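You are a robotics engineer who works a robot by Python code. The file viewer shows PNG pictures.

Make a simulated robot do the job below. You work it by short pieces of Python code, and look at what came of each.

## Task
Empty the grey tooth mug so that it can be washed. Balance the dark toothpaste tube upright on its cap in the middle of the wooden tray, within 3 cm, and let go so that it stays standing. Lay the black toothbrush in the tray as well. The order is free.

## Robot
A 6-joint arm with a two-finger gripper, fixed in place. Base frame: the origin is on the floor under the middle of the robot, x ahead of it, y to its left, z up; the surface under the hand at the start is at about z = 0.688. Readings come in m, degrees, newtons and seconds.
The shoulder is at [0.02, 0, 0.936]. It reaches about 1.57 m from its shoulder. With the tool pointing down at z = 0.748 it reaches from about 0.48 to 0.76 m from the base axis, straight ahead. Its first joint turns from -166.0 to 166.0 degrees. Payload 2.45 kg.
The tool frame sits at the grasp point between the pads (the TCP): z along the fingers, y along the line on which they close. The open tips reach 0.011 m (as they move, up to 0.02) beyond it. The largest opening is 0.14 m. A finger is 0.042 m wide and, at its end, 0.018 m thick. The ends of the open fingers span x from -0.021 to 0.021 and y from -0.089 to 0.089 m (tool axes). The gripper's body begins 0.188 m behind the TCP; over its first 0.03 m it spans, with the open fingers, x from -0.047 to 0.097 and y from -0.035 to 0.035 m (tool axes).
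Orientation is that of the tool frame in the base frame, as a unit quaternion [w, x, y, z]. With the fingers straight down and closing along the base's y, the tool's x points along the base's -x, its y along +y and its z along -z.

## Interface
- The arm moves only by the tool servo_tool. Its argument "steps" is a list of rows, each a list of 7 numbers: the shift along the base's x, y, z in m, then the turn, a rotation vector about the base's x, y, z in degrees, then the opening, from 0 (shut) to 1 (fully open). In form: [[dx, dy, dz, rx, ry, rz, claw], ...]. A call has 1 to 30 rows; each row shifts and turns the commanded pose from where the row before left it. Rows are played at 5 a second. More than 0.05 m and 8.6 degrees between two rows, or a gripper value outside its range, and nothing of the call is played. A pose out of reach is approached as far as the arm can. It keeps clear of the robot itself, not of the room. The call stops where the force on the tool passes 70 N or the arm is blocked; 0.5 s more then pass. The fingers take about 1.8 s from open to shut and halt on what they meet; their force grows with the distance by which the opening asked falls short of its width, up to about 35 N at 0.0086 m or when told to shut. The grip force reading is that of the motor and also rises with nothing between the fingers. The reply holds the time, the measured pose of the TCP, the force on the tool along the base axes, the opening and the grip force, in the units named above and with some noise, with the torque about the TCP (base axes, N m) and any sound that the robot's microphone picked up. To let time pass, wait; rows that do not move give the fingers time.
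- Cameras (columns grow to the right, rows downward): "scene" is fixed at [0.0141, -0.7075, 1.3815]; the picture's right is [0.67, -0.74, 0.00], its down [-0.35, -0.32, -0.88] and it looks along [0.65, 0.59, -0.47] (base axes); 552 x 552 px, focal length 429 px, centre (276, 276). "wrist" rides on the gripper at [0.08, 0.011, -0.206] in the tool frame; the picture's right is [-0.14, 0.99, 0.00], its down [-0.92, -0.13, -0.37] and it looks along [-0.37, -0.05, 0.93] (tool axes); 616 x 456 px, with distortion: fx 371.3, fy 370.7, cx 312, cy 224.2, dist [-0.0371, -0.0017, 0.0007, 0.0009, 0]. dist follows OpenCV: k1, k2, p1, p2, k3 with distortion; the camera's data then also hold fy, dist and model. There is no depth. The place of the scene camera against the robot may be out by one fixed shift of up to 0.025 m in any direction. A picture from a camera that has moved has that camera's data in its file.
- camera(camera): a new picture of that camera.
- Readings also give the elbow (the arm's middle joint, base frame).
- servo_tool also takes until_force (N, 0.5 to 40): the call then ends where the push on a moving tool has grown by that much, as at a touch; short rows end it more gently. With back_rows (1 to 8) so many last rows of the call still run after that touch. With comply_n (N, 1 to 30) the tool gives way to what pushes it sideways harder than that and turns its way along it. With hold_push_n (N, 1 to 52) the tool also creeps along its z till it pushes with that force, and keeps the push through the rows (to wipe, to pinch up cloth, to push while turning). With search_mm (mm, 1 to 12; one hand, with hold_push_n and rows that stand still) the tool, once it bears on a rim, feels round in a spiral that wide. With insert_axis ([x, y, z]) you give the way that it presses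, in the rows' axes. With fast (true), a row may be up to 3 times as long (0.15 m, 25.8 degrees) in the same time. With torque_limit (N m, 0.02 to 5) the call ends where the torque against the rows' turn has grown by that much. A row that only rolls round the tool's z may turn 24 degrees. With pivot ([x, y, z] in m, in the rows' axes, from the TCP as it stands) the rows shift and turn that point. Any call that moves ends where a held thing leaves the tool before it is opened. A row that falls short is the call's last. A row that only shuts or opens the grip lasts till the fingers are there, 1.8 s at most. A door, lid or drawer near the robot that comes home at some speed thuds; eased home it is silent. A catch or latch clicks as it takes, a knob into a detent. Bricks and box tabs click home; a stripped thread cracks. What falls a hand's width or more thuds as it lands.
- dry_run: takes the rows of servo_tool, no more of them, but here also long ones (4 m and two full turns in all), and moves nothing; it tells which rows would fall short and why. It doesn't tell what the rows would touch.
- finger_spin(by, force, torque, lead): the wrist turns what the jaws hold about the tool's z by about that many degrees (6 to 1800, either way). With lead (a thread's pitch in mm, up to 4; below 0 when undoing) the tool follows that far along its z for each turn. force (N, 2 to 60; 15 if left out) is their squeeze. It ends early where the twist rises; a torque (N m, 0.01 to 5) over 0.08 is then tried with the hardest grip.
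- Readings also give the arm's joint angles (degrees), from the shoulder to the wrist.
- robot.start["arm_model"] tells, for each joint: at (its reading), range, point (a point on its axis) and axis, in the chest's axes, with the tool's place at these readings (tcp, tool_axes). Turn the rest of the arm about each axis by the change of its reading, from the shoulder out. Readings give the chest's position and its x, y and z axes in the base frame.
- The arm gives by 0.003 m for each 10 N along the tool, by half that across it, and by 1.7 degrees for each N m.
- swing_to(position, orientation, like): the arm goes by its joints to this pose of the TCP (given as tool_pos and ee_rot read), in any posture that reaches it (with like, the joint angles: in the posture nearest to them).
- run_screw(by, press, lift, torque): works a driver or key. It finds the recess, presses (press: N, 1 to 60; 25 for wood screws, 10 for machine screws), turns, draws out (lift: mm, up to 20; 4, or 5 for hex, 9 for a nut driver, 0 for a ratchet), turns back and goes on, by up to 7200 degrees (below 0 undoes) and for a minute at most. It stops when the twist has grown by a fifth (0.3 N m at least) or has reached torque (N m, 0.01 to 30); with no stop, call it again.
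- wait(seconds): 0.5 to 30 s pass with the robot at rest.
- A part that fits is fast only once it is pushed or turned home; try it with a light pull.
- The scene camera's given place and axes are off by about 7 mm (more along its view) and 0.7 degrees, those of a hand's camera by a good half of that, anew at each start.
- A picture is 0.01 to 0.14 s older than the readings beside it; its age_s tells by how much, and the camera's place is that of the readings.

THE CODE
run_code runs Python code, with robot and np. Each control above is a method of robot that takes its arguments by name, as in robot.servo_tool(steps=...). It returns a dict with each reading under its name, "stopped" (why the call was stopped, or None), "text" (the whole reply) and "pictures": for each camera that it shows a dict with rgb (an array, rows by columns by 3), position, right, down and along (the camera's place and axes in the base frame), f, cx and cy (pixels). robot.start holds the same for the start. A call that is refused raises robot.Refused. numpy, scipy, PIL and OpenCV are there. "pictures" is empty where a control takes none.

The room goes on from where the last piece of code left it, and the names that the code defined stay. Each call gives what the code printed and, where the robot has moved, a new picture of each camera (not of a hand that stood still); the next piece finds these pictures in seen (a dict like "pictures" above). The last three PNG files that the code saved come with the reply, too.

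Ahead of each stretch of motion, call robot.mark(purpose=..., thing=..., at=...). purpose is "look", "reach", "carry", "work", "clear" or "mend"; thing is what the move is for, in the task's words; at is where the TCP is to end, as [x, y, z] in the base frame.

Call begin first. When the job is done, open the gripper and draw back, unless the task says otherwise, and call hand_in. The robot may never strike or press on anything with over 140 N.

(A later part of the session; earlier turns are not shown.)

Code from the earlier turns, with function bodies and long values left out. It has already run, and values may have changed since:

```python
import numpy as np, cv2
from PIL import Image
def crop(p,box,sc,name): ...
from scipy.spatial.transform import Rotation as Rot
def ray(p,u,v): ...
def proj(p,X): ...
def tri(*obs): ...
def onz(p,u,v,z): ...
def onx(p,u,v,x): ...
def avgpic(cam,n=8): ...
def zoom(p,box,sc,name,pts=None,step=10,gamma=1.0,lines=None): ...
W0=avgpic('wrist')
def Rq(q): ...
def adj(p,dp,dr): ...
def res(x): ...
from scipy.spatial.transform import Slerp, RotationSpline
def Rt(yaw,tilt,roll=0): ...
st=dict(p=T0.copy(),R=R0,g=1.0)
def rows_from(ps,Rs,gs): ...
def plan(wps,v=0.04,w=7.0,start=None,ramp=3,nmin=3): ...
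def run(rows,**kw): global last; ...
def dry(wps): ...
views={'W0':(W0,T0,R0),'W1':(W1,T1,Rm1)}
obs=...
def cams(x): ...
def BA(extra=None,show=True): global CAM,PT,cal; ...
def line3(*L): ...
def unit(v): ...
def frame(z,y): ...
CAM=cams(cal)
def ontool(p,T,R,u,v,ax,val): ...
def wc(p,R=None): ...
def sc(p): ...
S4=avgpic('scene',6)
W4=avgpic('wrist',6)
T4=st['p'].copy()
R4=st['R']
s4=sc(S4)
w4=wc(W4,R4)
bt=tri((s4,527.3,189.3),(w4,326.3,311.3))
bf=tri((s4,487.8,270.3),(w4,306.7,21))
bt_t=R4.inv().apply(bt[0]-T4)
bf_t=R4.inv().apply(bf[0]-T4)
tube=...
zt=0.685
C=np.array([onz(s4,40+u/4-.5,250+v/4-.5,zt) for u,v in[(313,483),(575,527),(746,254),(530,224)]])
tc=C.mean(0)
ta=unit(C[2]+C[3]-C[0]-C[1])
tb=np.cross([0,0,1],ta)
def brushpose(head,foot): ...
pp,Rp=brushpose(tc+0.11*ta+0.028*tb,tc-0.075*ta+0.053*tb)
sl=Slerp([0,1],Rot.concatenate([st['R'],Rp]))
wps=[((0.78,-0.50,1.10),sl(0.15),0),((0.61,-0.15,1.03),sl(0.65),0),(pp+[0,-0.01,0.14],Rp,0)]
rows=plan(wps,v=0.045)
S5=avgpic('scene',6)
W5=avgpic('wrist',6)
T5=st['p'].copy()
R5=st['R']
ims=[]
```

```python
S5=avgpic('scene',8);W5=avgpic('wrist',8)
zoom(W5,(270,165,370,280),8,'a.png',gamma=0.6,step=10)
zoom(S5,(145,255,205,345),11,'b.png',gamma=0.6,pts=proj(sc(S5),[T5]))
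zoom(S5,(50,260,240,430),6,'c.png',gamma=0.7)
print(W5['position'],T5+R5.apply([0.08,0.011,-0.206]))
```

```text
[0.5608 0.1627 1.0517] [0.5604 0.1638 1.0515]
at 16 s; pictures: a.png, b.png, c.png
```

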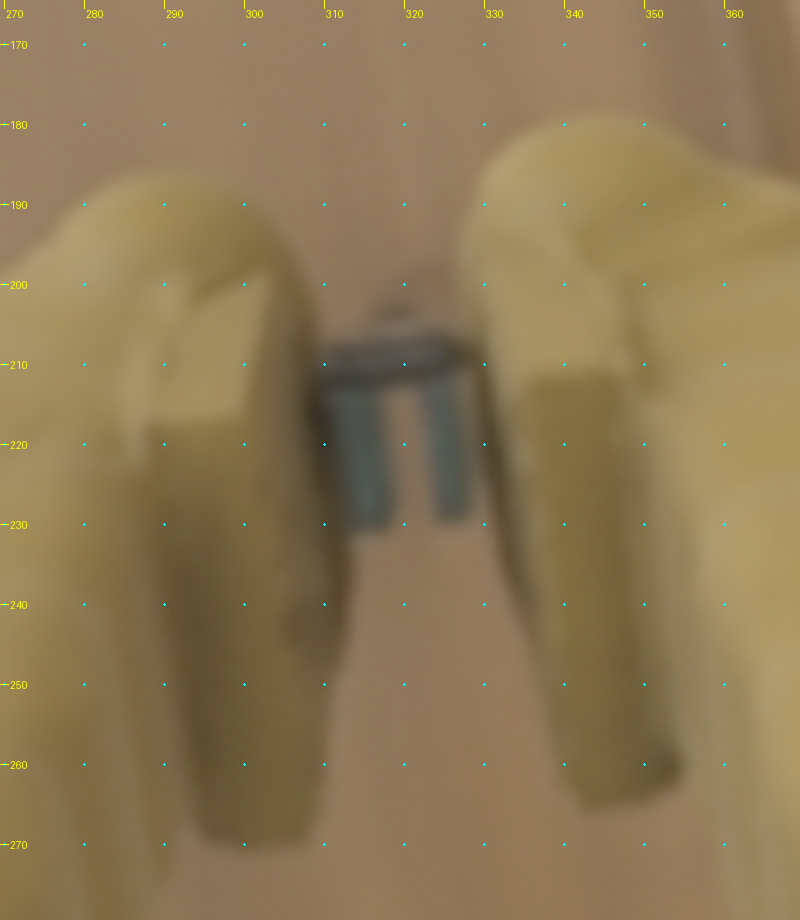

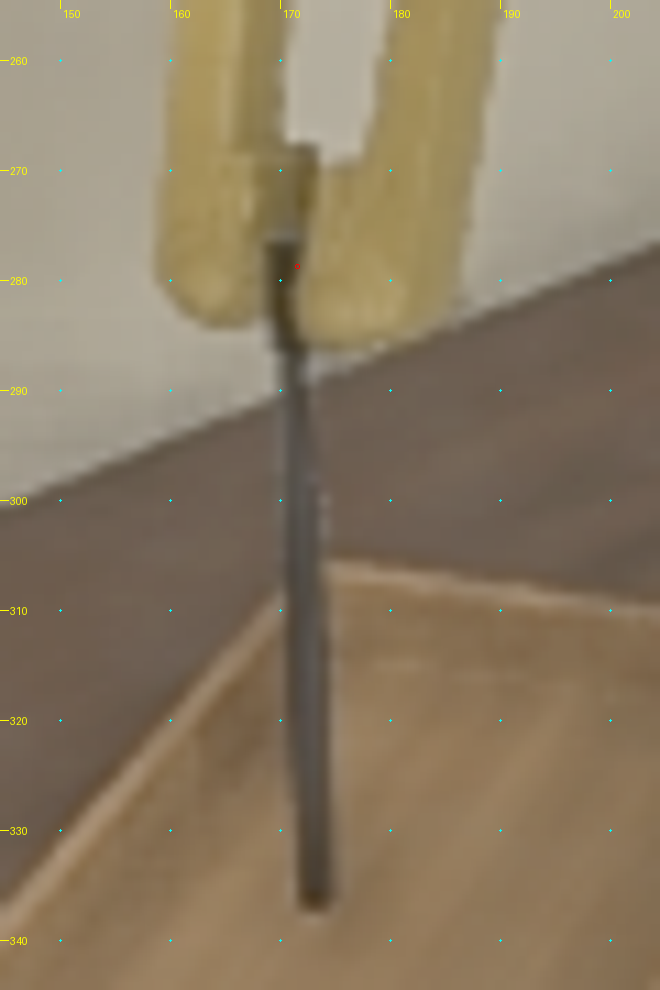

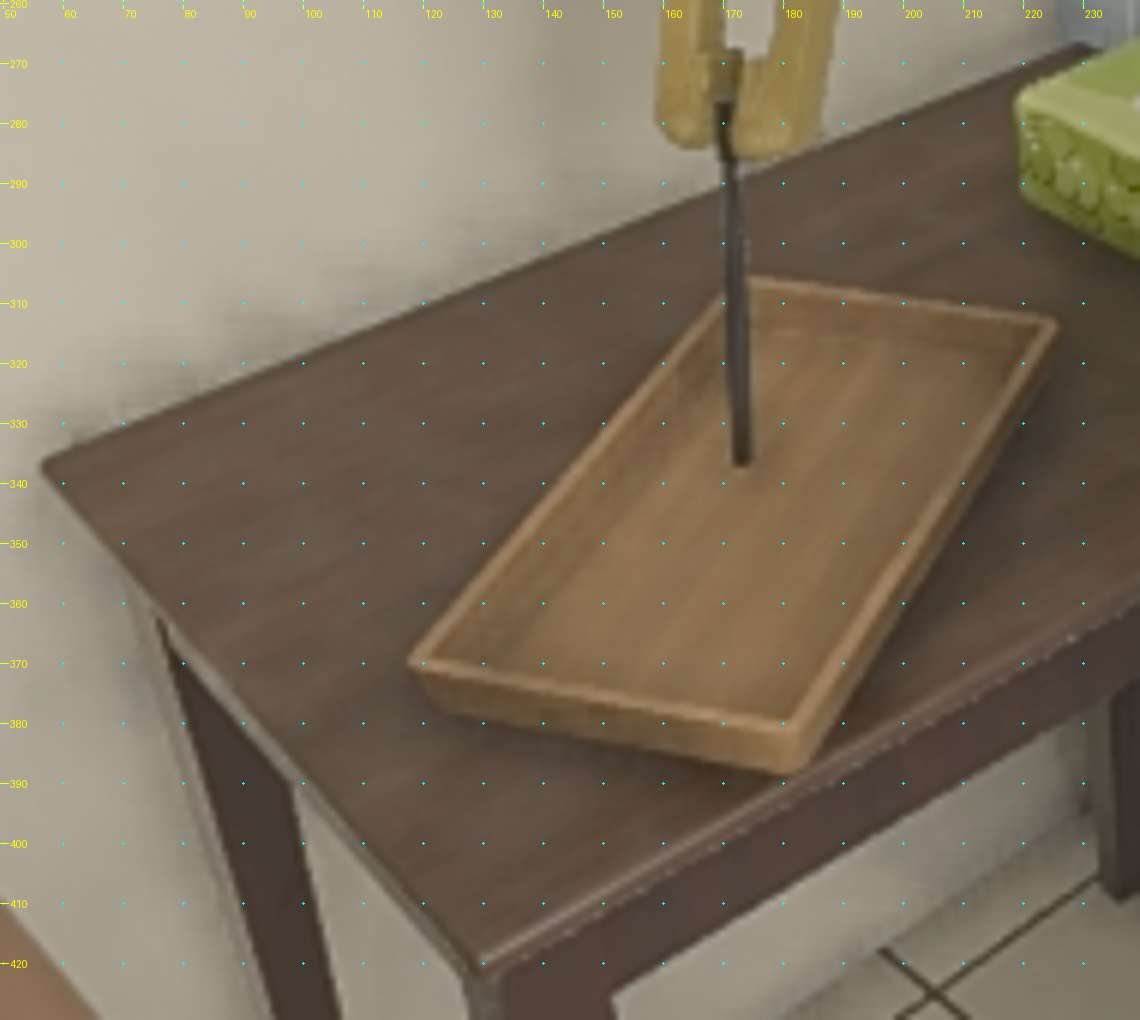

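```python
views['W5']=(W5,T5,R5)
obs['trayA']={'S':(181.3,379.6),'W0':(575.5,33),'W5':(191.7,59.7)}
obs['trayB']={'S':(121.8,368.8),'W5':(340,28)}
obs['tabL']={'S':(56,336.7),'W5':(604,93)}
obs['head5']={'S':(170,276.5),'W5':(319.2,209.5)}
obs['foot5']={'S':(173,336.6),'W5':(319,208)}
BA(extra=lambda c,X:[(X['trayA'][2]-X['trayB'][2])/0.001,(X['tile'][2]-X['tile3'][2])/0.001])
s5=CAM['S'];w5=CAM['W5'];zt=PT['trayA'][2]
C=np.array([PT['trayB'],PT['trayA'],onz(s5,222.7,313.8,zt),onz(s5,173.7,307.3,zt)]);print(C,C.mean(0),np.linalg.norm(C-np.roll(C,1,0),axis=1))
tc=C.mean(0);ta=unit((C[2]+C[3]-C[0]-C[1])*[1,1,0]);tb=np.cross([0,0,1],ta);print(ta)
TF=lambda X:np.array([(X-tc)@ta,(X-tc)@tb,X[2]])
print('far inner rim',TF(onz(w5,320,320.5,zt)),TF(onz(w5,370,311.5,zt)))
for z in(zt-0.018,zt-0.022,zt-0.026): print('floor',TF(onz(w5,207,74,z)),TF(onz(w5,334,49.5,z)),TF(onz(w5,320,308,z)),TF(onz(s5,197,316.3,z)))
print(TF(PT['head5']),TF(PT['foot5']),TF(T5),R5.inv().apply(PT['head5']-T5),R5.inv().apply(PT['foot5']-T5))
```

```text
[ 0.0073  0.007  -0.0161 -0.0002  0.0069  0.006  -0.0019 -0.0036  0.0038  0.003   0.0038  0.002   0.0152  0.0614 -0.0338]
drain [ 0.6702 -0.4239  0.6885] {'S': [-0.1, 0.0], 'W0': [-0.2, 0.2]}
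knob [ 0.8778 -0.6254  0.8289] {'S': [0.1, -0.0], 'W0': [0.1, -0.2]}
trayA [ 0.4304 -0.0229  0.6825] {'S': [-0.4, -0.3], 'W0': [-0.1, -0.5], 'W5': [-0.6, 0.4]}
rim [ 0.8968 -0.4665  0.9153] {'S': [-0.2, -0.5], 'W0': [-0.8, -0.3], 'W1': [0.1, 0.1], 'W2': [-0.3, -0.2]}
leverR [ 0.7901 -0.4154  0.9163] {'S': [-0.2, 0.3], 'W0': [-0.4, -0.2], 'W1': [-0.1, 0.7]}
leverL [ 0.7906 -0.3963  0.9157] {'S': [0.3, 0.4], 'W0': [0.3, -0.9], 'W1': [0.0, 1.0]}
spout [ 0.7588 -0.4044  0.8669] {'S': [-0.0, -0.3], 'W0': [0.2, 1.1], 'W1': [0.1, -1.1]}
CHAR [ 0.895  -0.4551  0.9359] {'S': [-0.1, -0.3], 'W0': [-0.1, -0.2], 'W1': [-0.1, -0.2]}
brand [ 0.8965 -0.4543  0.9574] {'S': [0.0, 0.1], 'W0': [0.1, 0.0], 'W1': [0.0, 0.1]}
tubeTR [ 0.908  -0.4714  0.9941] {'S': [-0.0, -0.1], 'W1': [0.4, -0.1], 'W2': [-0.4, 0.1]}
tubeTL [ 0.8885 -0.4366  0.9943] {'S': [-0.0, 0.1], 'W1': [-0.0, 0.2]}
tubeCR [ 0.9069 -0.4716  0.9794] {'S': [0.0, -0.1], 'W1': [0.3, -0.2], 'W2': [-0.3, 0.0]}
tubeCL [ 0.889  -0.4363  0.9785] {'S': [0.0, -0.0], 'W1': [0.0, -0.1]}
btop [ 0.8944 -0.5004  1.0005] {'S': [-0.1, 0.1], 'W1': [0.3, 0.0], 'W2': [-0.4, 0.2]}
bneck [ 0.8953 -0.4972  0.9721] {'S': [-0.0, 0.1], 'W1': [0.5, 0.1], 'W2': [-0.4, 0.0]}
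tile [ 0.9475 -0.467   1.1004] {'S': [0.5, -0.2], 'W1': [1.4, 0.0], 'W2': [-0.3, -0.4]}
tile3 [ 0.9448 -0.0668  1.1006] {'S': [-0.1, 0.3], 'W1': [-0.2, 0.3]}
soap [ 0.8222 -0.2255  0.9551] {'S': [0.0, 0.2], 'W1': [0.4, 0.5], 'W2': [-0.3, -0.2]}
trayB [0.3556 0.1123 0.6829] {'S': [-0.7, 0.1], 'W5': [-0.4, 0.7]}
tabL [0.3191 0.4039 0.6526] {'S': [0.1, 0.1], 'W5': [0.1, -0.1]}
head5 [0.5481 0.1535 0.8416] {'S': [0.0, -0.0], 'W5': [0.0, -0.0]}
foot5 [0.5335 0.1478 0.6629] {'S': [1.8, -0.0], 'W5': [0.6, -0.4]}
[[ 0.3556  0.1123  0.6829]
 [ 0.4304 -0.0229  0.6825]
 [ 0.677   0.1124  0.6825]
 [ 0.6029  0.2458  0.6825]] [0.5165 0.1119 0.6826] [0.2811 0.1545 0.2813 0.1526]
[ 0.8784  0.478  -0.    ]
far inner rim [0.1425 0.0029 0.6825] [0.1428 0.0524 0.6825]
floor [-0.1312 -0.0676  0.6645] [-0.13    0.07    0.6645] [0.1339 0.0044 0.6645] [0.1365 0.0028 0.6645]
floor [-0.1332 -0.0685  0.6605] [-0.132   0.0705  0.6605] [0.1346 0.0043 0.6605] [0.142  0.0056 0.6605]
floor [-0.1353 -0.0695  0.6565] [-0.134   0.071   0.6565] [0.1354 0.0041 0.6565] [0.1475 0.0083 0.6565]
[0.0477 0.0214 0.8416] [0.0322 0.0234 0.6629] [0.0556 0.0198 0.8304] [ 0.0118  0.0014 -0.0071] [-0.0443 -0.0023  0.1633]
at 16 s; pictures: none, as the robot has not moved
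```

```python
robot.mark(purpose="carry",thing="black toothbrush",at=[0.425,0.103,0.687])
r=run([[0,0,-0.0013,0,0,0,0.0]]*7,until_force=2.5)
S6=avgpic('scene',6);W6=avgpic('wrist',6);T6=st['p'].copy();R6=st['R']
zoom(W6,(270,165,370,280),8,'a.png',gamma=0.6,step=10)
zoom(S6,(145,255,205,345),11,'b.png',gamma=0.6,pts=proj(sc(S6),[T6]))
```

```text
time_s: 16.8
tool_pos: [0.5554, 0.1554, 0.83]
ee_rot: [-0.203, -0.216, 0.955, -0.03]
force: [0.1, -0.2, 0.0]
wrist_torque: [0.01, -0.01, -0.01]
gripper_width: 0.0121
finger_force: 35.0
joint angles: [-16.2, 24.7, 0.0, 121.4, -1.7, 57.3, -8.2]
elbow: [0.3422, 0.0942, 1.5509]
joints allow a turn about the tool's z of: [180.0, -160.0]
chest position: [-0.0007, 0.009, 0.9381]
chest axes: [[1.0, 0.0, 0.0007], [0.0, 1.0, -0.01], [-0.0007, 0.01, 0.9999]]
stopped in row 3: the force on the tool changed by as much as was asked; the commanded pose now lies on the row's line, as far along as the tool got
at 17 s; pictures: scene, wrist, a.png, b.png
```

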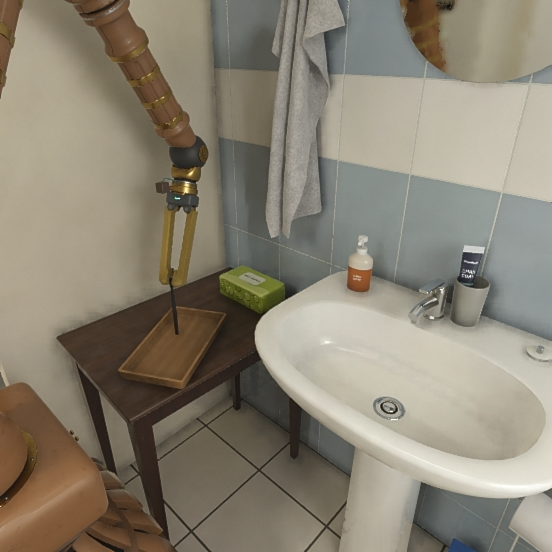

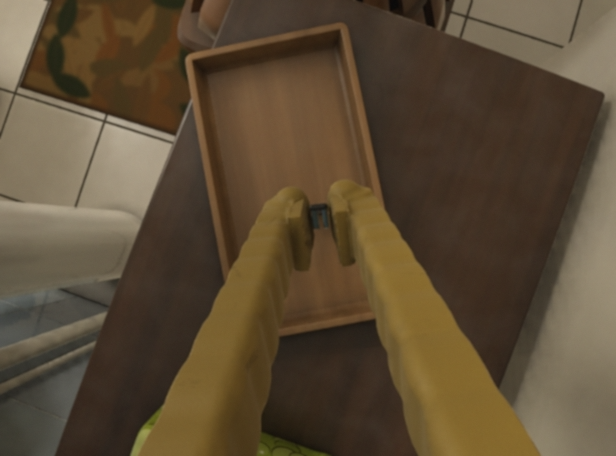

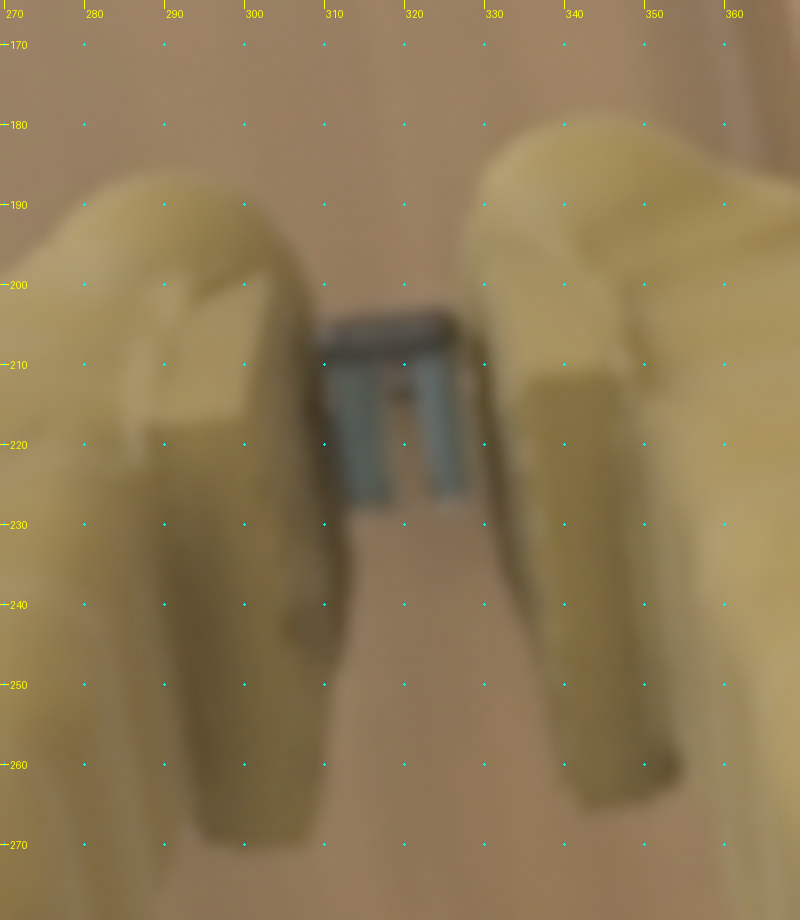

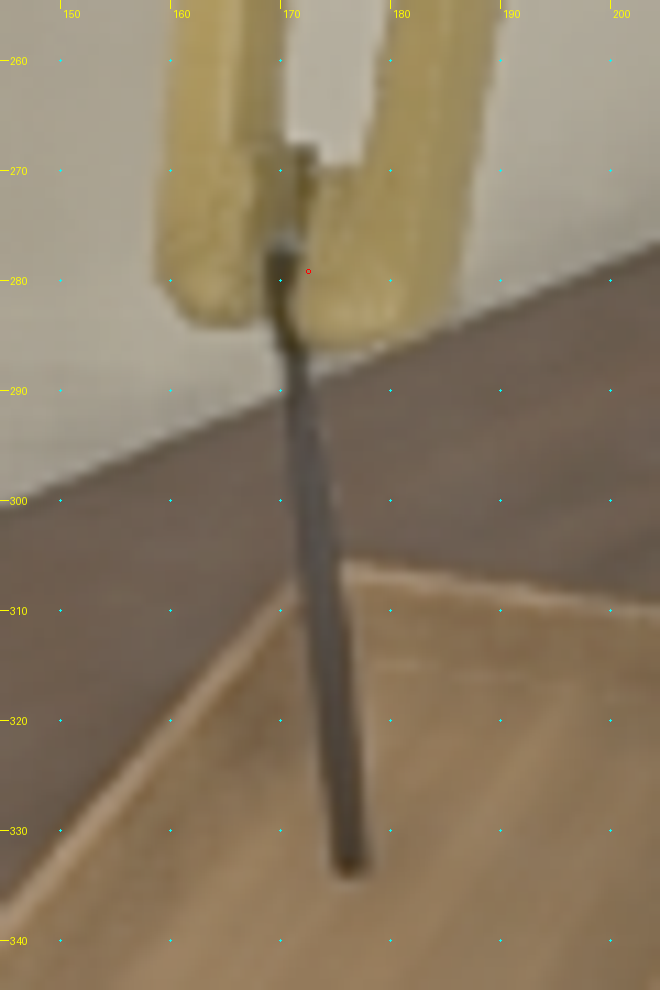

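```python
pin=np.array([0.0065,0.0005,0.009]);Pn=T6+R6.apply(pin);L=0.163;print(TF(Pn))
Re=Rt(35.5,-15);sl=Slerp([0,1],Rot.concatenate([R6,Re]))
ps=[T6];Rs=[R6]
ths=[None,0,5,11,18,25,32,39,46,52,56]
for i,th in enumerate(ths):
    if th is None: a,d,f=0.005,0.0005,0.03
    else:
        t=np.radians(th);a=0.012+1.02*L*np.sin(t);d=0.0012+L*(1-np.cos(t))-0.005*np.sin(t);f=0.08+0.92*th/56
    R=sl(f);q=Pn-a*ta+0.011*f*tb-[0,0,d];ps.append(q-R.apply(pin));Rs.append(R)
rows=rows_from(ps,Rs,[0]*len(ps));print(TF(ps[-1]))
Rf=Rt(35.5,-10);pf=tc-0.075*ta+0.034*tb;pf[2]=0.685
t=robot.dry_run(steps=rows+rows_from([ps[-1],pf],[Rs[-1],Rf],[0,0]))['text'];print(t)
if 'every row' in t:
    r=run(rows)
    S7=avgpic('scene',4);W7=avgpic('wrist',4);T7=st['p'].copy();R7=st['R']
    zoom(W7,(200,100,450,400),3,'a.png',gamma=0.6,step=20)
    zoom(S7,(100,280,240,400),7,'b.png',gamma=0.6)
```

```text
[0.0455 0.0208 0.8244]
[-0.0957  0.0324  0.7625]
every row is in reach
time_s: 19.4
tool_pos: [0.4147, 0.0941, 0.7631]
ee_rot: [-0.121, -0.3, 0.945, -0.041]
force: [-0.1, -2.1, 4.3]
wrist_torque: [0.09, -0.22, -0.07]
gripper_width: 0.0121
finger_force: 34.8
joint angles: [-15.9, 18.8, 0.0, 144.0, -8.6, 31.1, -11.6]
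elbow: [0.2818, 0.0739, 1.5847]
joints allow a turn about the tool's z of: [180.0, -160.0]
chest position: [-0.0007, 0.0089, 0.9381]
chest axes: [[1.0, 0.0, 0.0008], [0.0, 1.0, -0.0099], [-0.0008, 0.0099, 1.0]]
at 19 s; pictures: scene, wrist, a.png, b.png
```

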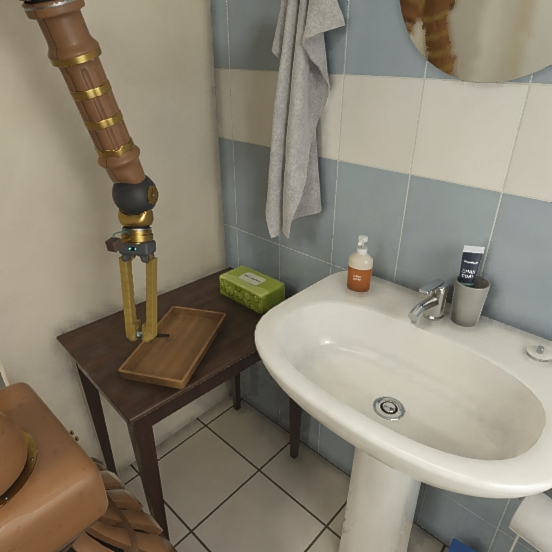

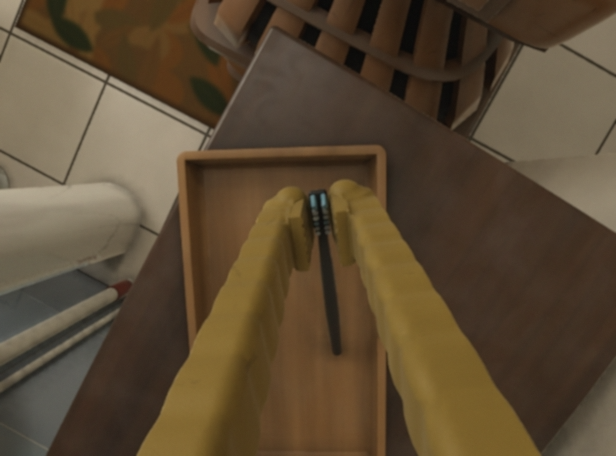

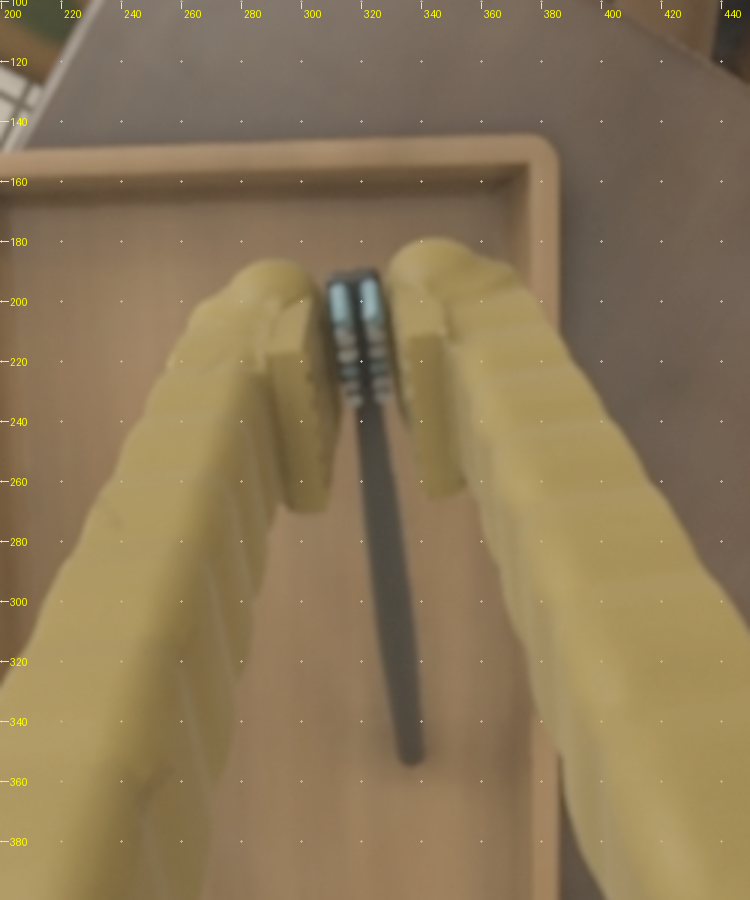

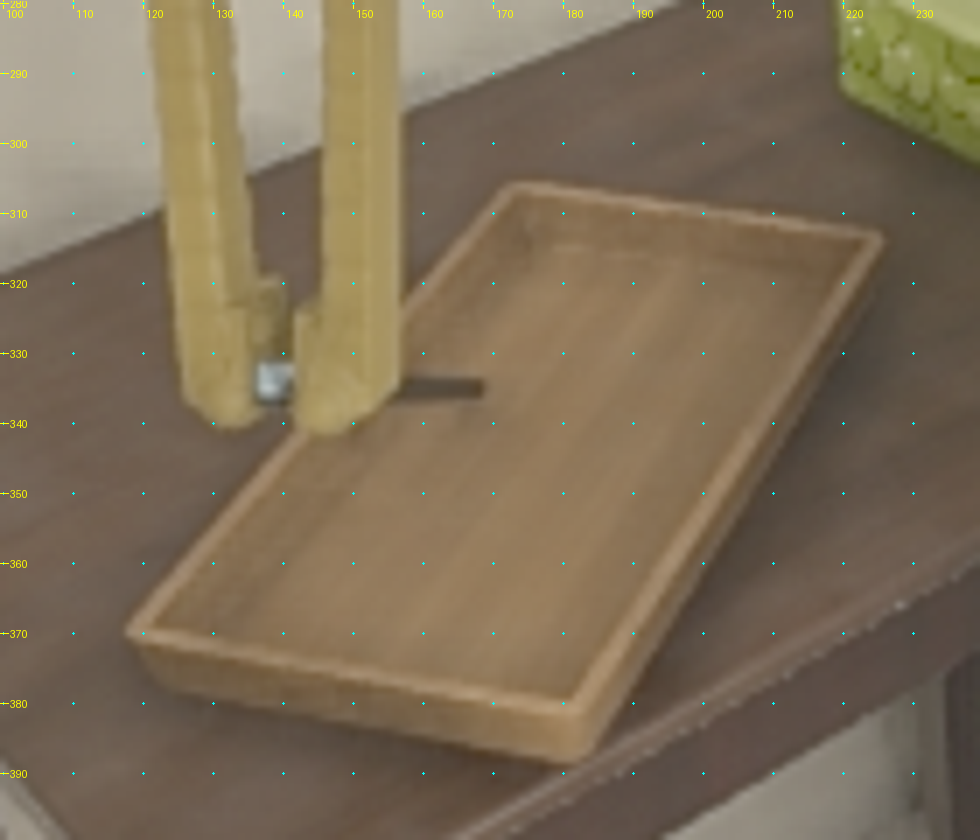

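```python
ft=tri((sc(S7),168.3,335),(wc(W7),336.7,353));print(ft,TF(ft[0]))
print([TF(onz(wc(W7),u,v,zt)) for u,v in[(376.3,153.5),(377,380),(186,160)]],TF(onz(wc(W7),369,162,0.661)))
pf=tc-0.078*ta+0.033*tb;pf[2]=0.686
r=run(plan([(pf,Rf,0.0)],v=0.012))
S8=avgpic('scene',4);W8=avgpic('wrist',4);T8=st['p'].copy();R8=st['R']
zoom(W8,(150,100,450,456),3,'a.png',gamma=0.6,step=20)
zoom(S8,(100,280,240,400),7,'b.png',gamma=0.6)
```

```text
(array([0.5241, 0.1659, 0.6638]), [0.0009, 0.0009]) [0.0325 0.0438 0.6638]
[array([-0.1434,  0.0765,  0.6825]), array([0.047 , 0.0782, 0.6825]), array([-0.1414, -0.0765,  0.6825])] [-0.1378  0.0731  0.661 ]
time_s: 21.4
tool_pos: [0.4333, 0.1043, 0.687]
ee_rot: [-0.085, -0.302, 0.949, -0.026]
force: [-0.9, 0.4, 1.7]
wrist_torque: [0.17, -0.17, 0.1]
gripper_width: 0.0121
finger_force: 34.6
joint angles: [-15.4, 26.8, 0.0, 145.8, -9.8, 17.1, -10.5]
elbow: [0.3652, 0.0943, 1.5368]
joints allow a turn about the tool's z of: [180.0, -160.0]
chest position: [-0.0007, 0.0089, 0.9381]
chest axes: [[1.0, 0.0, 0.0008], [0.0, 1.0, -0.01], [-0.0008, 0.01, 1.0]]
at 21 s; pictures: scene, wrist, a.png, b.png
```

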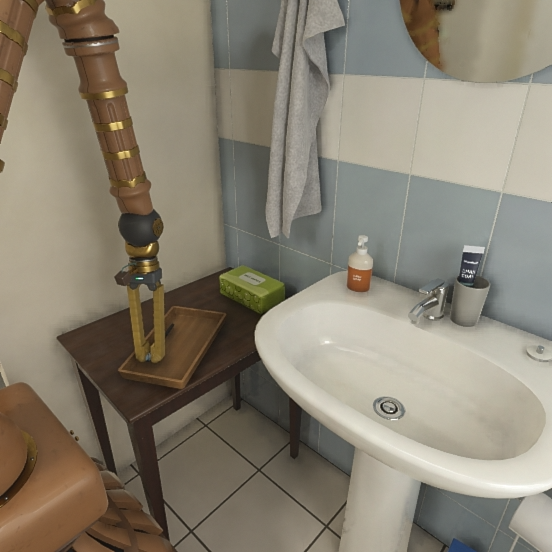

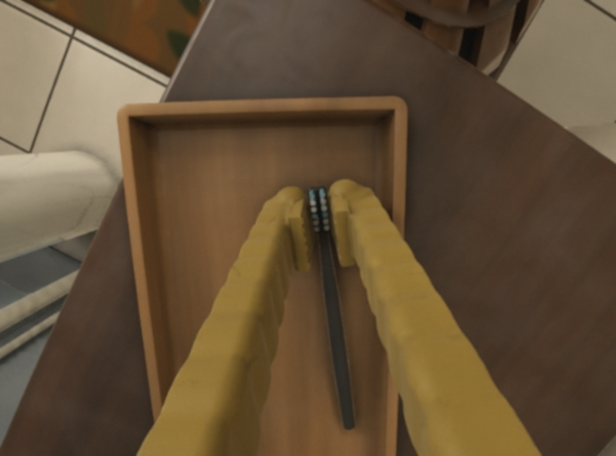

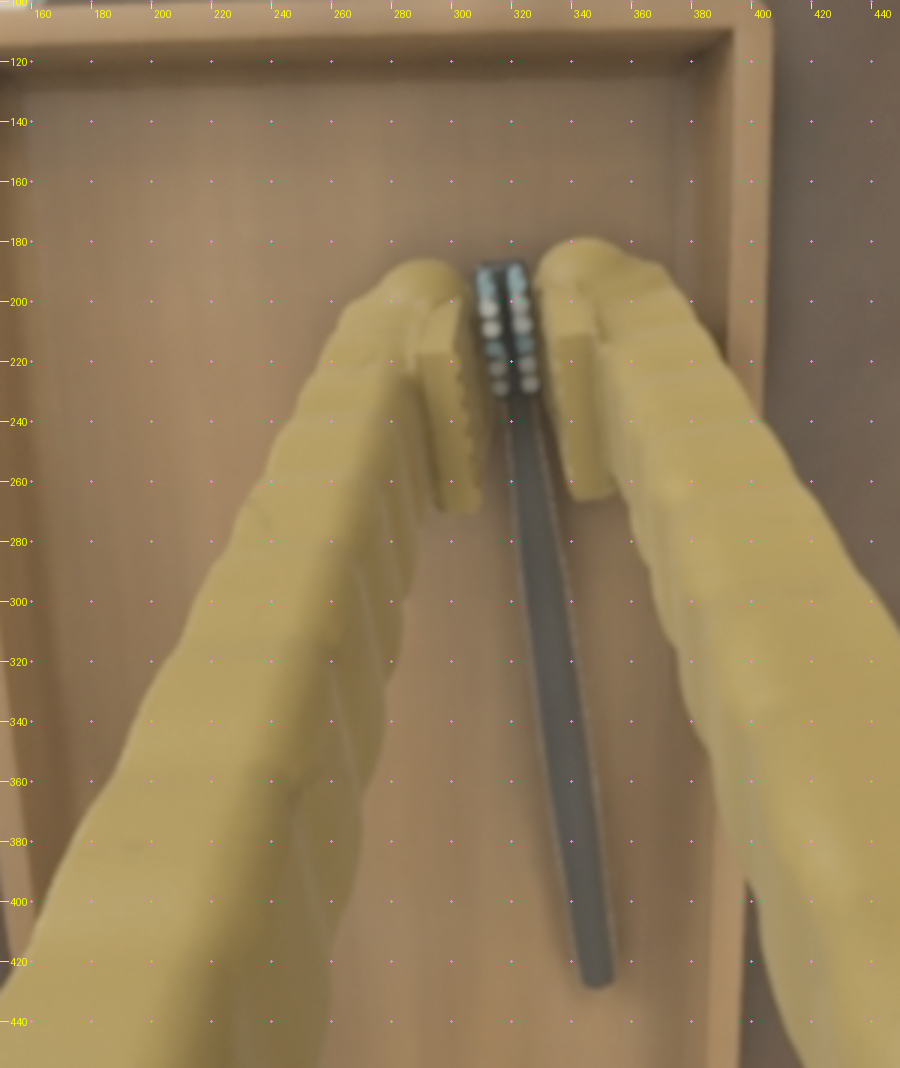

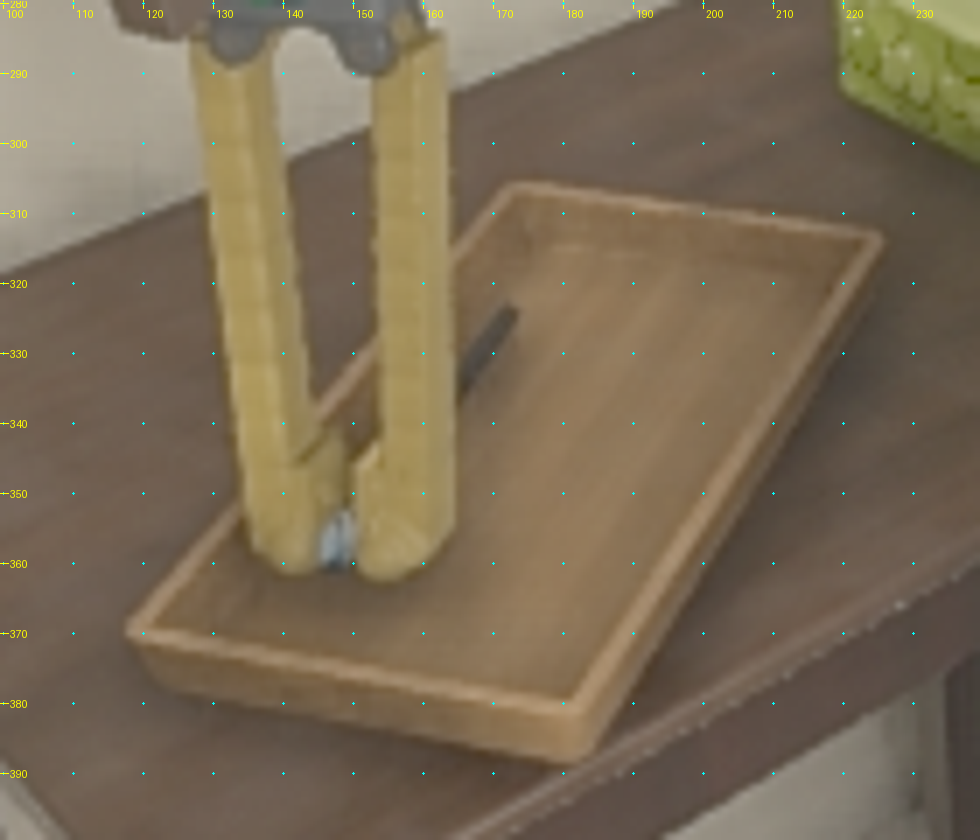

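```python
robot.mark(purpose="clear",thing="black toothbrush",at=[0.44,0.105,0.76])
r=run([[0,0,-0.002,0,0,0,0.0],[0,0,0,0,0,0,0.165]])
S9=avgpic('scene',4);W9=avgpic('wrist',4);T9=st['p'].copy();R9=st['R']
zoom(W9,(150,100,450,456),3,'a.png',gamma=0.6,step=20)
s4=sc(S4);w4=wc(W4,R4)
tube={n:tri((s4,*a),(w4,*b))[0] for n,(a,b) in dict(TR=((484.3,246.4),(329,97.5)),TL=((463.7,244.4),(381.8,89.3)),CR=((482.7,253.2),(324.5,76)),CL=((462.3,251.3),(377.5,69.5))).items()};print(tube)
tl=line3((CAM['S'],(474.7,245.6),(466.3,281)),(CAM['W1'],(367.9,190.5),(358.4,120)),(CAM['W0'],(342.3,454),(337.8,413)))
for z in(0.99,0.95,0.91,0.82): print(tl(z))
```

```text
time_s: 23.1
tool_pos: [0.4328, 0.103, 0.685]
ee_rot: [-0.087, -0.305, 0.948, -0.025]
force: [-0.1, 0.4, -1.0]
wrist_torque: [-0.01, 0.01, 0.0]
gripper_width: 0.0234
finger_force: 0.1
joint angles: [-15.3, 26.9, 0.0, 145.8, -9.3, 17.0, -11.2]
elbow: [0.3673, 0.0988, 1.5409]
joints allow a turn about the tool's z of: [180.0, -160.0]
chest position: [-0.0007, 0.0089, 0.9381]
chest axes: [[1.0, 0.0, 0.0008], [0.0, 1.0, -0.01], [-0.0008, 0.01, 1.0]]
{'TR': array([ 0.9061, -0.4705,  0.9946]), 'TL': array([ 0.887 , -0.4353,  0.9946]), 'CR': array([ 0.9058, -0.4707,  0.9794]), 'CL': array([ 0.8867, -0.4357,  0.9796])}
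(array([ 0.9   , -0.4528,  0.99  ]), array([ 0.0007, -0.0003, -0.0005]))
(array([ 0.8981, -0.4537,  0.95  ]), array([ 0.0003, -0.0001, -0.0002]))
(array([ 0.8963, -0.4546,  0.91  ]), array([-0.0001,  0.0001,  0.0001]))
(array([ 0.8921, -0.4567,  0.82  ]), array([-0.001 ,  0.0004,  0.0008]))
at 23 s; pictures: scene, wrist, a.png
```

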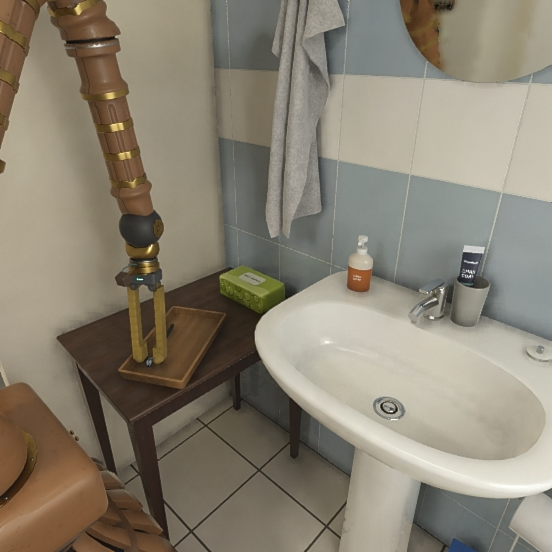

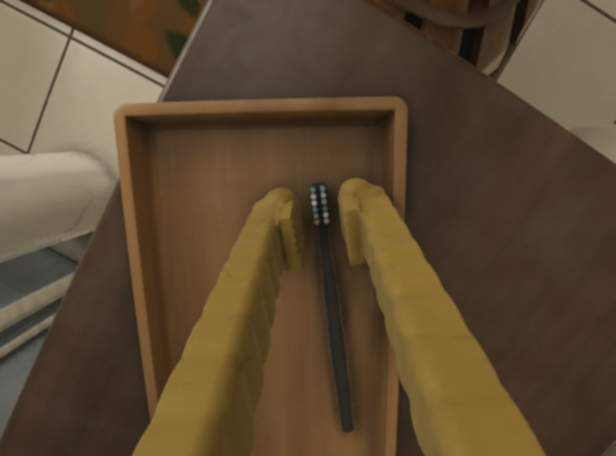

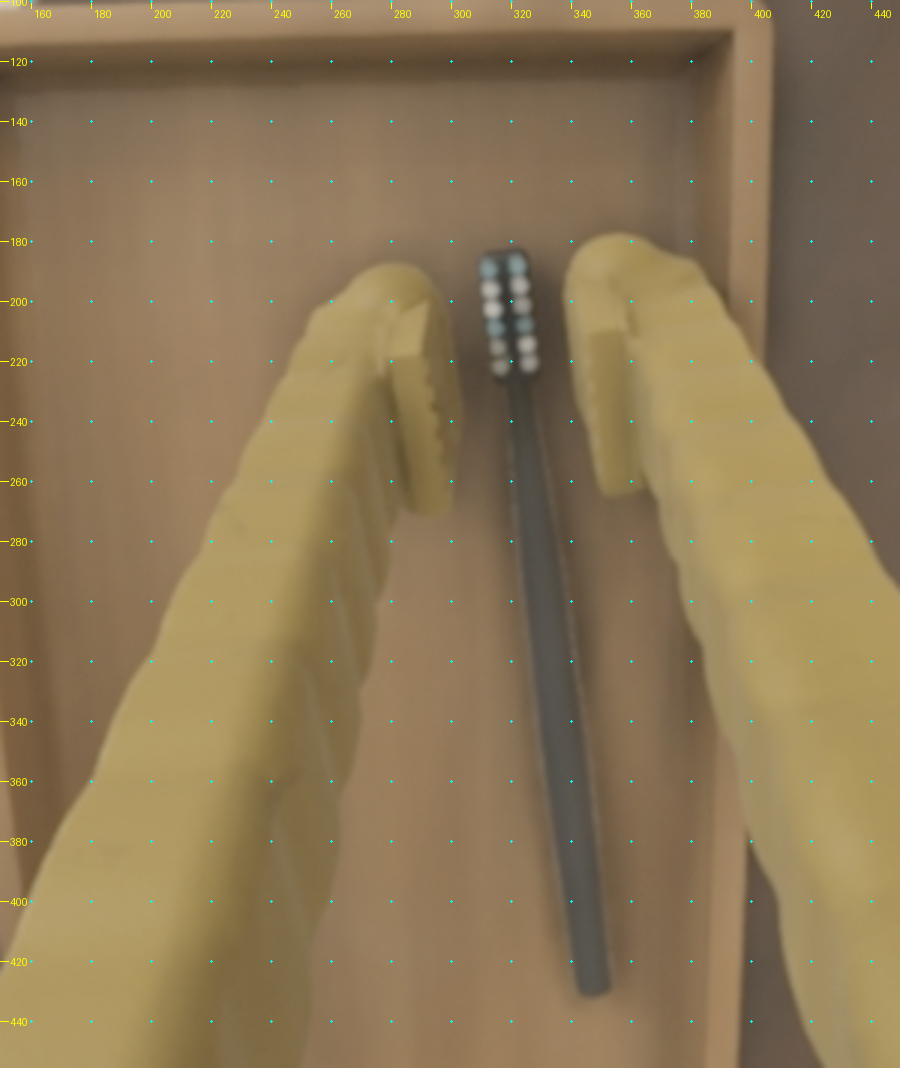

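```python
Rg=Rt(-61.5,28);zz=Rg.apply([0,0,1]);cpt=np.array([0.007,0.0005,0.009])
pg=np.array([0.8963,-0.453,0.958])-Rg.apply(cpt);pre=pg-0.075*zz
sl=Slerp([0,1],Rot.concatenate([st['R'],Rg]))
wps=[(st['p']+[0.012,0.002,0.07],st['R'],0.165),((0.54,0.0,0.95),sl(0.3),0.165),((0.78,-0.30,1.07),sl(0.88),0.19),(pre,Rg,0.19,0.03)]
rows=plan(wps,v=0.046);print(len(rows),pg)
t=robot.dry_run(steps=rows)['text'];print(t)
for p_,R_ in zip(plan.last[0],plan.last[1]): print(p_,p_+R_.apply([0.09,0.011,-.21]),p_+R_.apply([0,0,-.32]))
dry([(q[0],q[1]) for q in wps]+[(pg,Rg),(pg+[0,0,.12],Rg),((0.7,-0.3,1.09),Rg),((0.53,0.09,0.97),Rg),((0.5165,0.112,0.80),Rg)])
```

```text
24 [ 0.8968 -0.455   0.9692]
every row is in reach
[0.4328 0.103  0.685 ] [0.3859 0.0814 0.9078] [0.4807 0.1352 0.9998]
[0.4347 0.104  0.7   ] [0.3878 0.0824 0.9228] [0.4826 0.1362 1.0147]
[0.4393 0.1049 0.7293] [0.3925 0.0833 0.9521] [0.4872 0.137  1.044 ]
[0.4488 0.1041 0.7702] [0.3978 0.085  0.9924] [0.493  0.1359 1.0856]
[0.4619 0.0946 0.8112] [0.4008 0.0825 1.0313] [0.4963 0.1259 1.1278]
[0.4783 0.0768 0.8517] [0.4076 0.0727 1.0692] [0.5027 0.1085 1.1692]
[0.4969 0.0536 0.8894] [0.4176 0.0582 1.1039] [0.5115 0.0866 1.2074]
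[0.517  0.028  0.9221] [0.43   0.042  1.1332] [0.5218 0.0632 1.2402]
[0.5376 0.0028 0.9476] [0.4439 0.0269 1.1548] [0.5329 0.041  1.2652]
[ 0.5594 -0.0228  0.9674] [0.4594 0.0133 1.1699] [0.5443 0.0199 1.2842]
[ 0.5841 -0.0528  0.9867] [ 0.4792 -0.004   1.184 ] [ 0.5591 -0.0046  1.302 ]
[ 0.611  -0.0861  1.005 ] [ 0.5028 -0.0242  1.1967] [ 0.5767 -0.0314  1.3184]
[ 0.6393 -0.1217  1.0219] [ 0.5293 -0.0464  1.2078] [ 0.5965 -0.0595  1.3329]
[ 0.6682 -0.1582  1.037 ] [ 0.5582 -0.0696  1.2169] [ 0.6178 -0.0879  1.345 ]
[ 0.6969 -0.1947  1.0497] [ 0.5884 -0.0929  1.2235] [ 0.6399 -0.1154  1.3545]
[ 0.7245 -0.2299  1.0598] [ 0.6193 -0.1153  1.2274] [ 0.6622 -0.1412  1.3608]
[ 0.7504 -0.2628  1.0666] [ 0.6499 -0.1357  1.2281] [ 0.6838 -0.1641  1.3636]
[ 0.7737 -0.2921  1.0698] [ 0.6795 -0.1532  1.2253] [ 0.7041 -0.1831  1.3625]
[ 0.7942 -0.3177  1.0696] [ 0.7041 -0.1729  1.222 ] [ 0.7236 -0.2032  1.3599]
[ 0.8136 -0.3418  1.0674] [ 0.7262 -0.1934  1.2179] [ 0.7425 -0.2238  1.3562]
[ 0.8319 -0.3645  1.0631] [ 0.7473 -0.2126  1.2117] [ 0.7604 -0.243   1.3504]
[ 0.8491 -0.3858  1.0565] [ 0.7674 -0.2306  1.2033] [ 0.7774 -0.2608  1.3422]
[ 0.8651 -0.4057  1.0474] [ 0.7866 -0.2471  1.1923] [ 0.7934 -0.2772  1.3315]
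[ 0.8752 -0.4181  1.0398] [ 0.7988 -0.2574  1.1835] [ 0.8034 -0.2872  1.3228]
[ 0.88   -0.424   1.0355] [ 0.8047 -0.2623  1.1786] [ 0.8083 -0.292   1.318 ]
every row is in reach
at 23 s; pictures: scene, wrist
```

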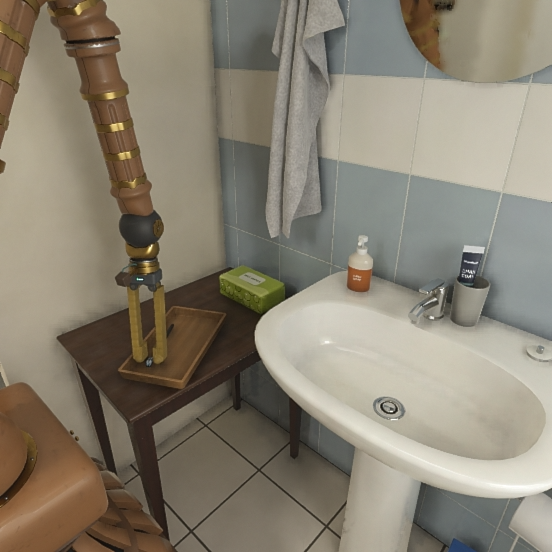

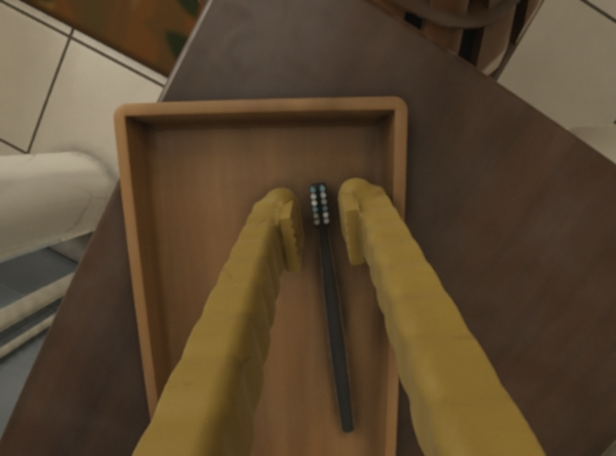

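```python
robot.mark(purpose="reach",thing="dark toothpaste tube",at=[float(v) for v in pg])
r=run(rows)
S10=avgpic('scene',6);W10=avgpic('wrist',6);T10=st['p'].copy();R10=st['R']
zoom(W10,(250,80,400,280),5,'a.png',gamma=0.7,step=10,pts=proj(wc(W10),list(tube.values())+[PT['rim']]))
zoom(S10,(420,180,520,335),6,'b.png',gamma=0.7)
```

```text
time_s: 29.1
tool_pos: [0.8798, -0.4214, 1.0347]
ee_rot: [0.208, 0.497, 0.833, -0.126]
force: [0.1, 0.5, 0.8]
wrist_torque: [0.01, 0.01, -0.04]
gripper_width: 0.0265
finger_force: 0.0
joint angles: [20.9, 25.7, 0.0, 94.5, -27.1, 41.4, 58.3]
elbow: [0.3444, -0.1218, 1.5469]
joints allow a turn about the tool's z of: [110.0, -230.0]
chest position: [-0.0008, 0.0088, 0.9381]
chest axes: [[1.0, 0.0, 0.0008], [0.0, 1.0, -0.0099], [-0.0008, 0.0099, 1.0]]
at 29 s; pictures: scene, wrist, a.png, b.png
```

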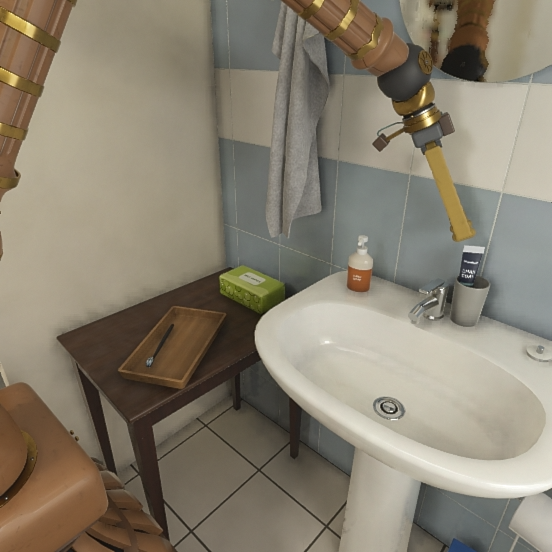

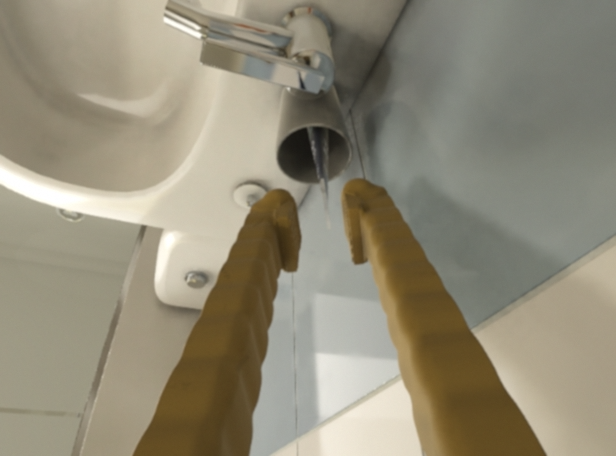

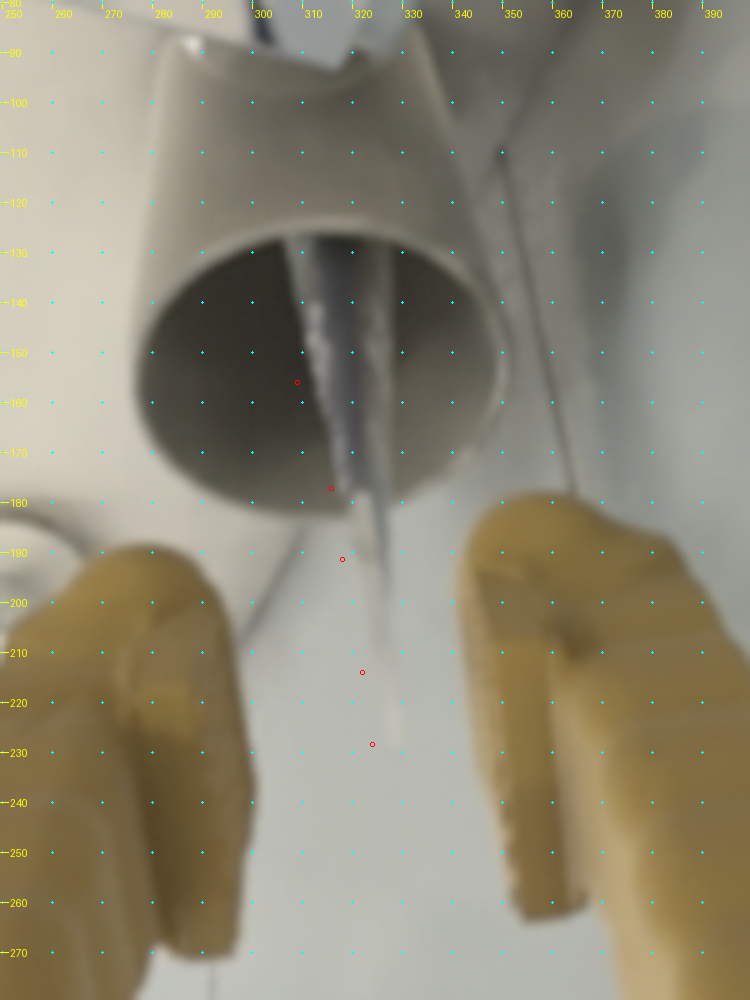

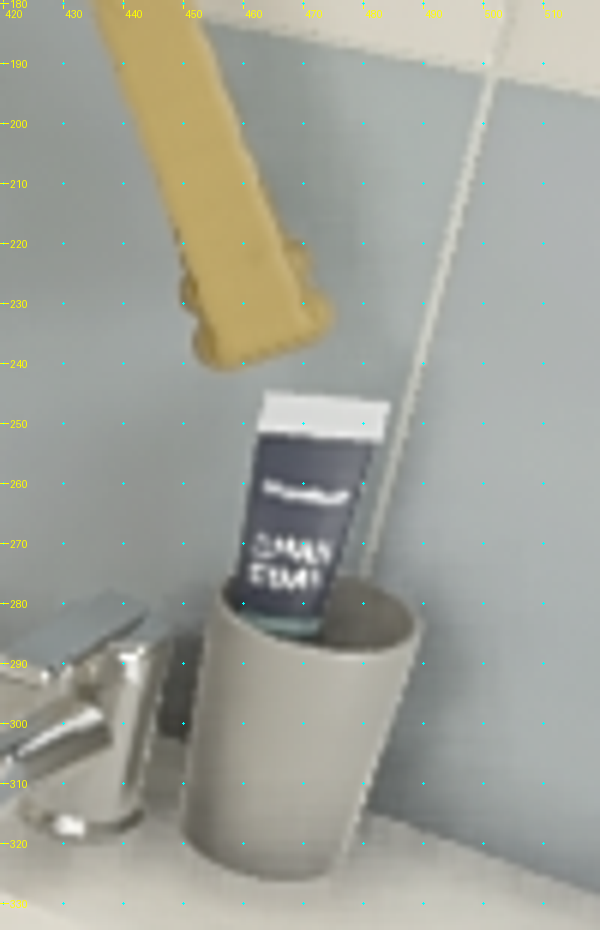

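```python
w=wc(W10,R10);s_=sc(S10)
inT=lambda X,T=T10,R=R10:R.inv().apply(X-T)
tt={}
for n,a,b in[('TL',(463.7,244.4),(322.8,192)),('TR',(484.3,246.4),(328.5,229)),('CL',(462.3,251.3),(321.3,177.8)),('rim',(472.6,281.6),(313.7,153.5))]:
    X,e=tri((s_,*a),(w,*b));tt[n]=X;print(n,X,e,inT(X))
tl=line3((s_,(474,245.4),(465.8,281)),(w,(323,185),(317.3,130)))
for z in(0.99,0.958,0.92,0.82): print(tl(z)[0],inT(tl(z)[0]))
print([ontool(w,T10,R10,u,v,2,0.008) for u,v in[(296,205),(341,198),(301,237),(345.5,230)]])
print('wall line',line3((s_,(501.3,192),(480.5,274)),(w,(350,110),(364.3,178)))(0.95))
```

```text
TL [ 0.8903 -0.4346  0.9942] [0.0004, 0.0004] [0.0045 0.0031 0.0435]
TR [ 0.9096 -0.47    0.994 ] [0.0006, 0.0006] [-0.031   0.0033  0.0627]
CL [ 0.8905 -0.4351  0.9785] [0.0007, 0.0007] [0.0114 0.0031 0.0576]
rim [ 0.9014 -0.4656  0.9116] [0.0004, 0.0004] [ 0.0147 -0.0015  0.1318]
[ 0.8999 -0.4521  0.99  ] [-0.0111  0.0033  0.0566]
[ 0.9002 -0.4521  0.958 ] [0.0038 0.0036 0.085 ]
[ 0.9006 -0.4522  0.92  ] [0.0215 0.0041 0.1186]
[ 0.9016 -0.4524  0.82  ] [0.0681 0.0052 0.2071]
[array([ 0.0087, -0.0133,  0.008 ]), array([0.0094, 0.0138, 0.008 ]), array([-0.0124, -0.0135,  0.008 ]), array([-0.0115,  0.0143,  0.008 ])]
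wall line (array([ 0.9498, -0.4654,  0.95  ]), array([-0., -0.]))
at 29 s; pictures: none, as the robot has not moved
```

```python
pg=T10+R10.apply([-0.0025,0.0033,0.076])
robot.mark(purpose="reach",thing="dark toothpaste tube",at=[float(v) for v in pg])
rows=plan([(T10+R10.apply([-0.001,0.0028,0.03]),R10,0.19),(pg,R10,0.19)],v=0.018)+[[0,0,0,0,0,0,0.025]]
r=run(rows)
S11=avgpic('scene',4);W11=avgpic('wrist',4);T11=st['p'].copy();R11=st['R']
zoom(W11,(250,100,400,300),5,'a.png',gamma=0.7,step=10)
zoom(S11,(420,200,520,335),6,'b.png',gamma=0.7)
```

```text
time_s: 31.7
tool_pos: [0.901, -0.4544, 0.9693]
ee_rot: [0.208, 0.497, 0.833, -0.127]
force: [0.0, 0.6, 0.3]
wrist_torque: [0.02, -0.03, 0.01]
gripper_width: 0.0073
finger_force: 11.0
joint angles: [22.4, 30.4, 0.0, 93.9, -29.0, 37.2, 59.7]
elbow: [0.3867, -0.1521, 1.5201]
joints allow a turn about the tool's z of: [110.0, -230.0]
chest position: [-0.0007, 0.0088, 0.9381]
chest axes: [[1.0, 0.0, 0.0008], [0.0, 1.0, -0.0098], [-0.0008, 0.0098, 1.0]]
at 32 s; pictures: scene, wrist, a.png, b.png
```

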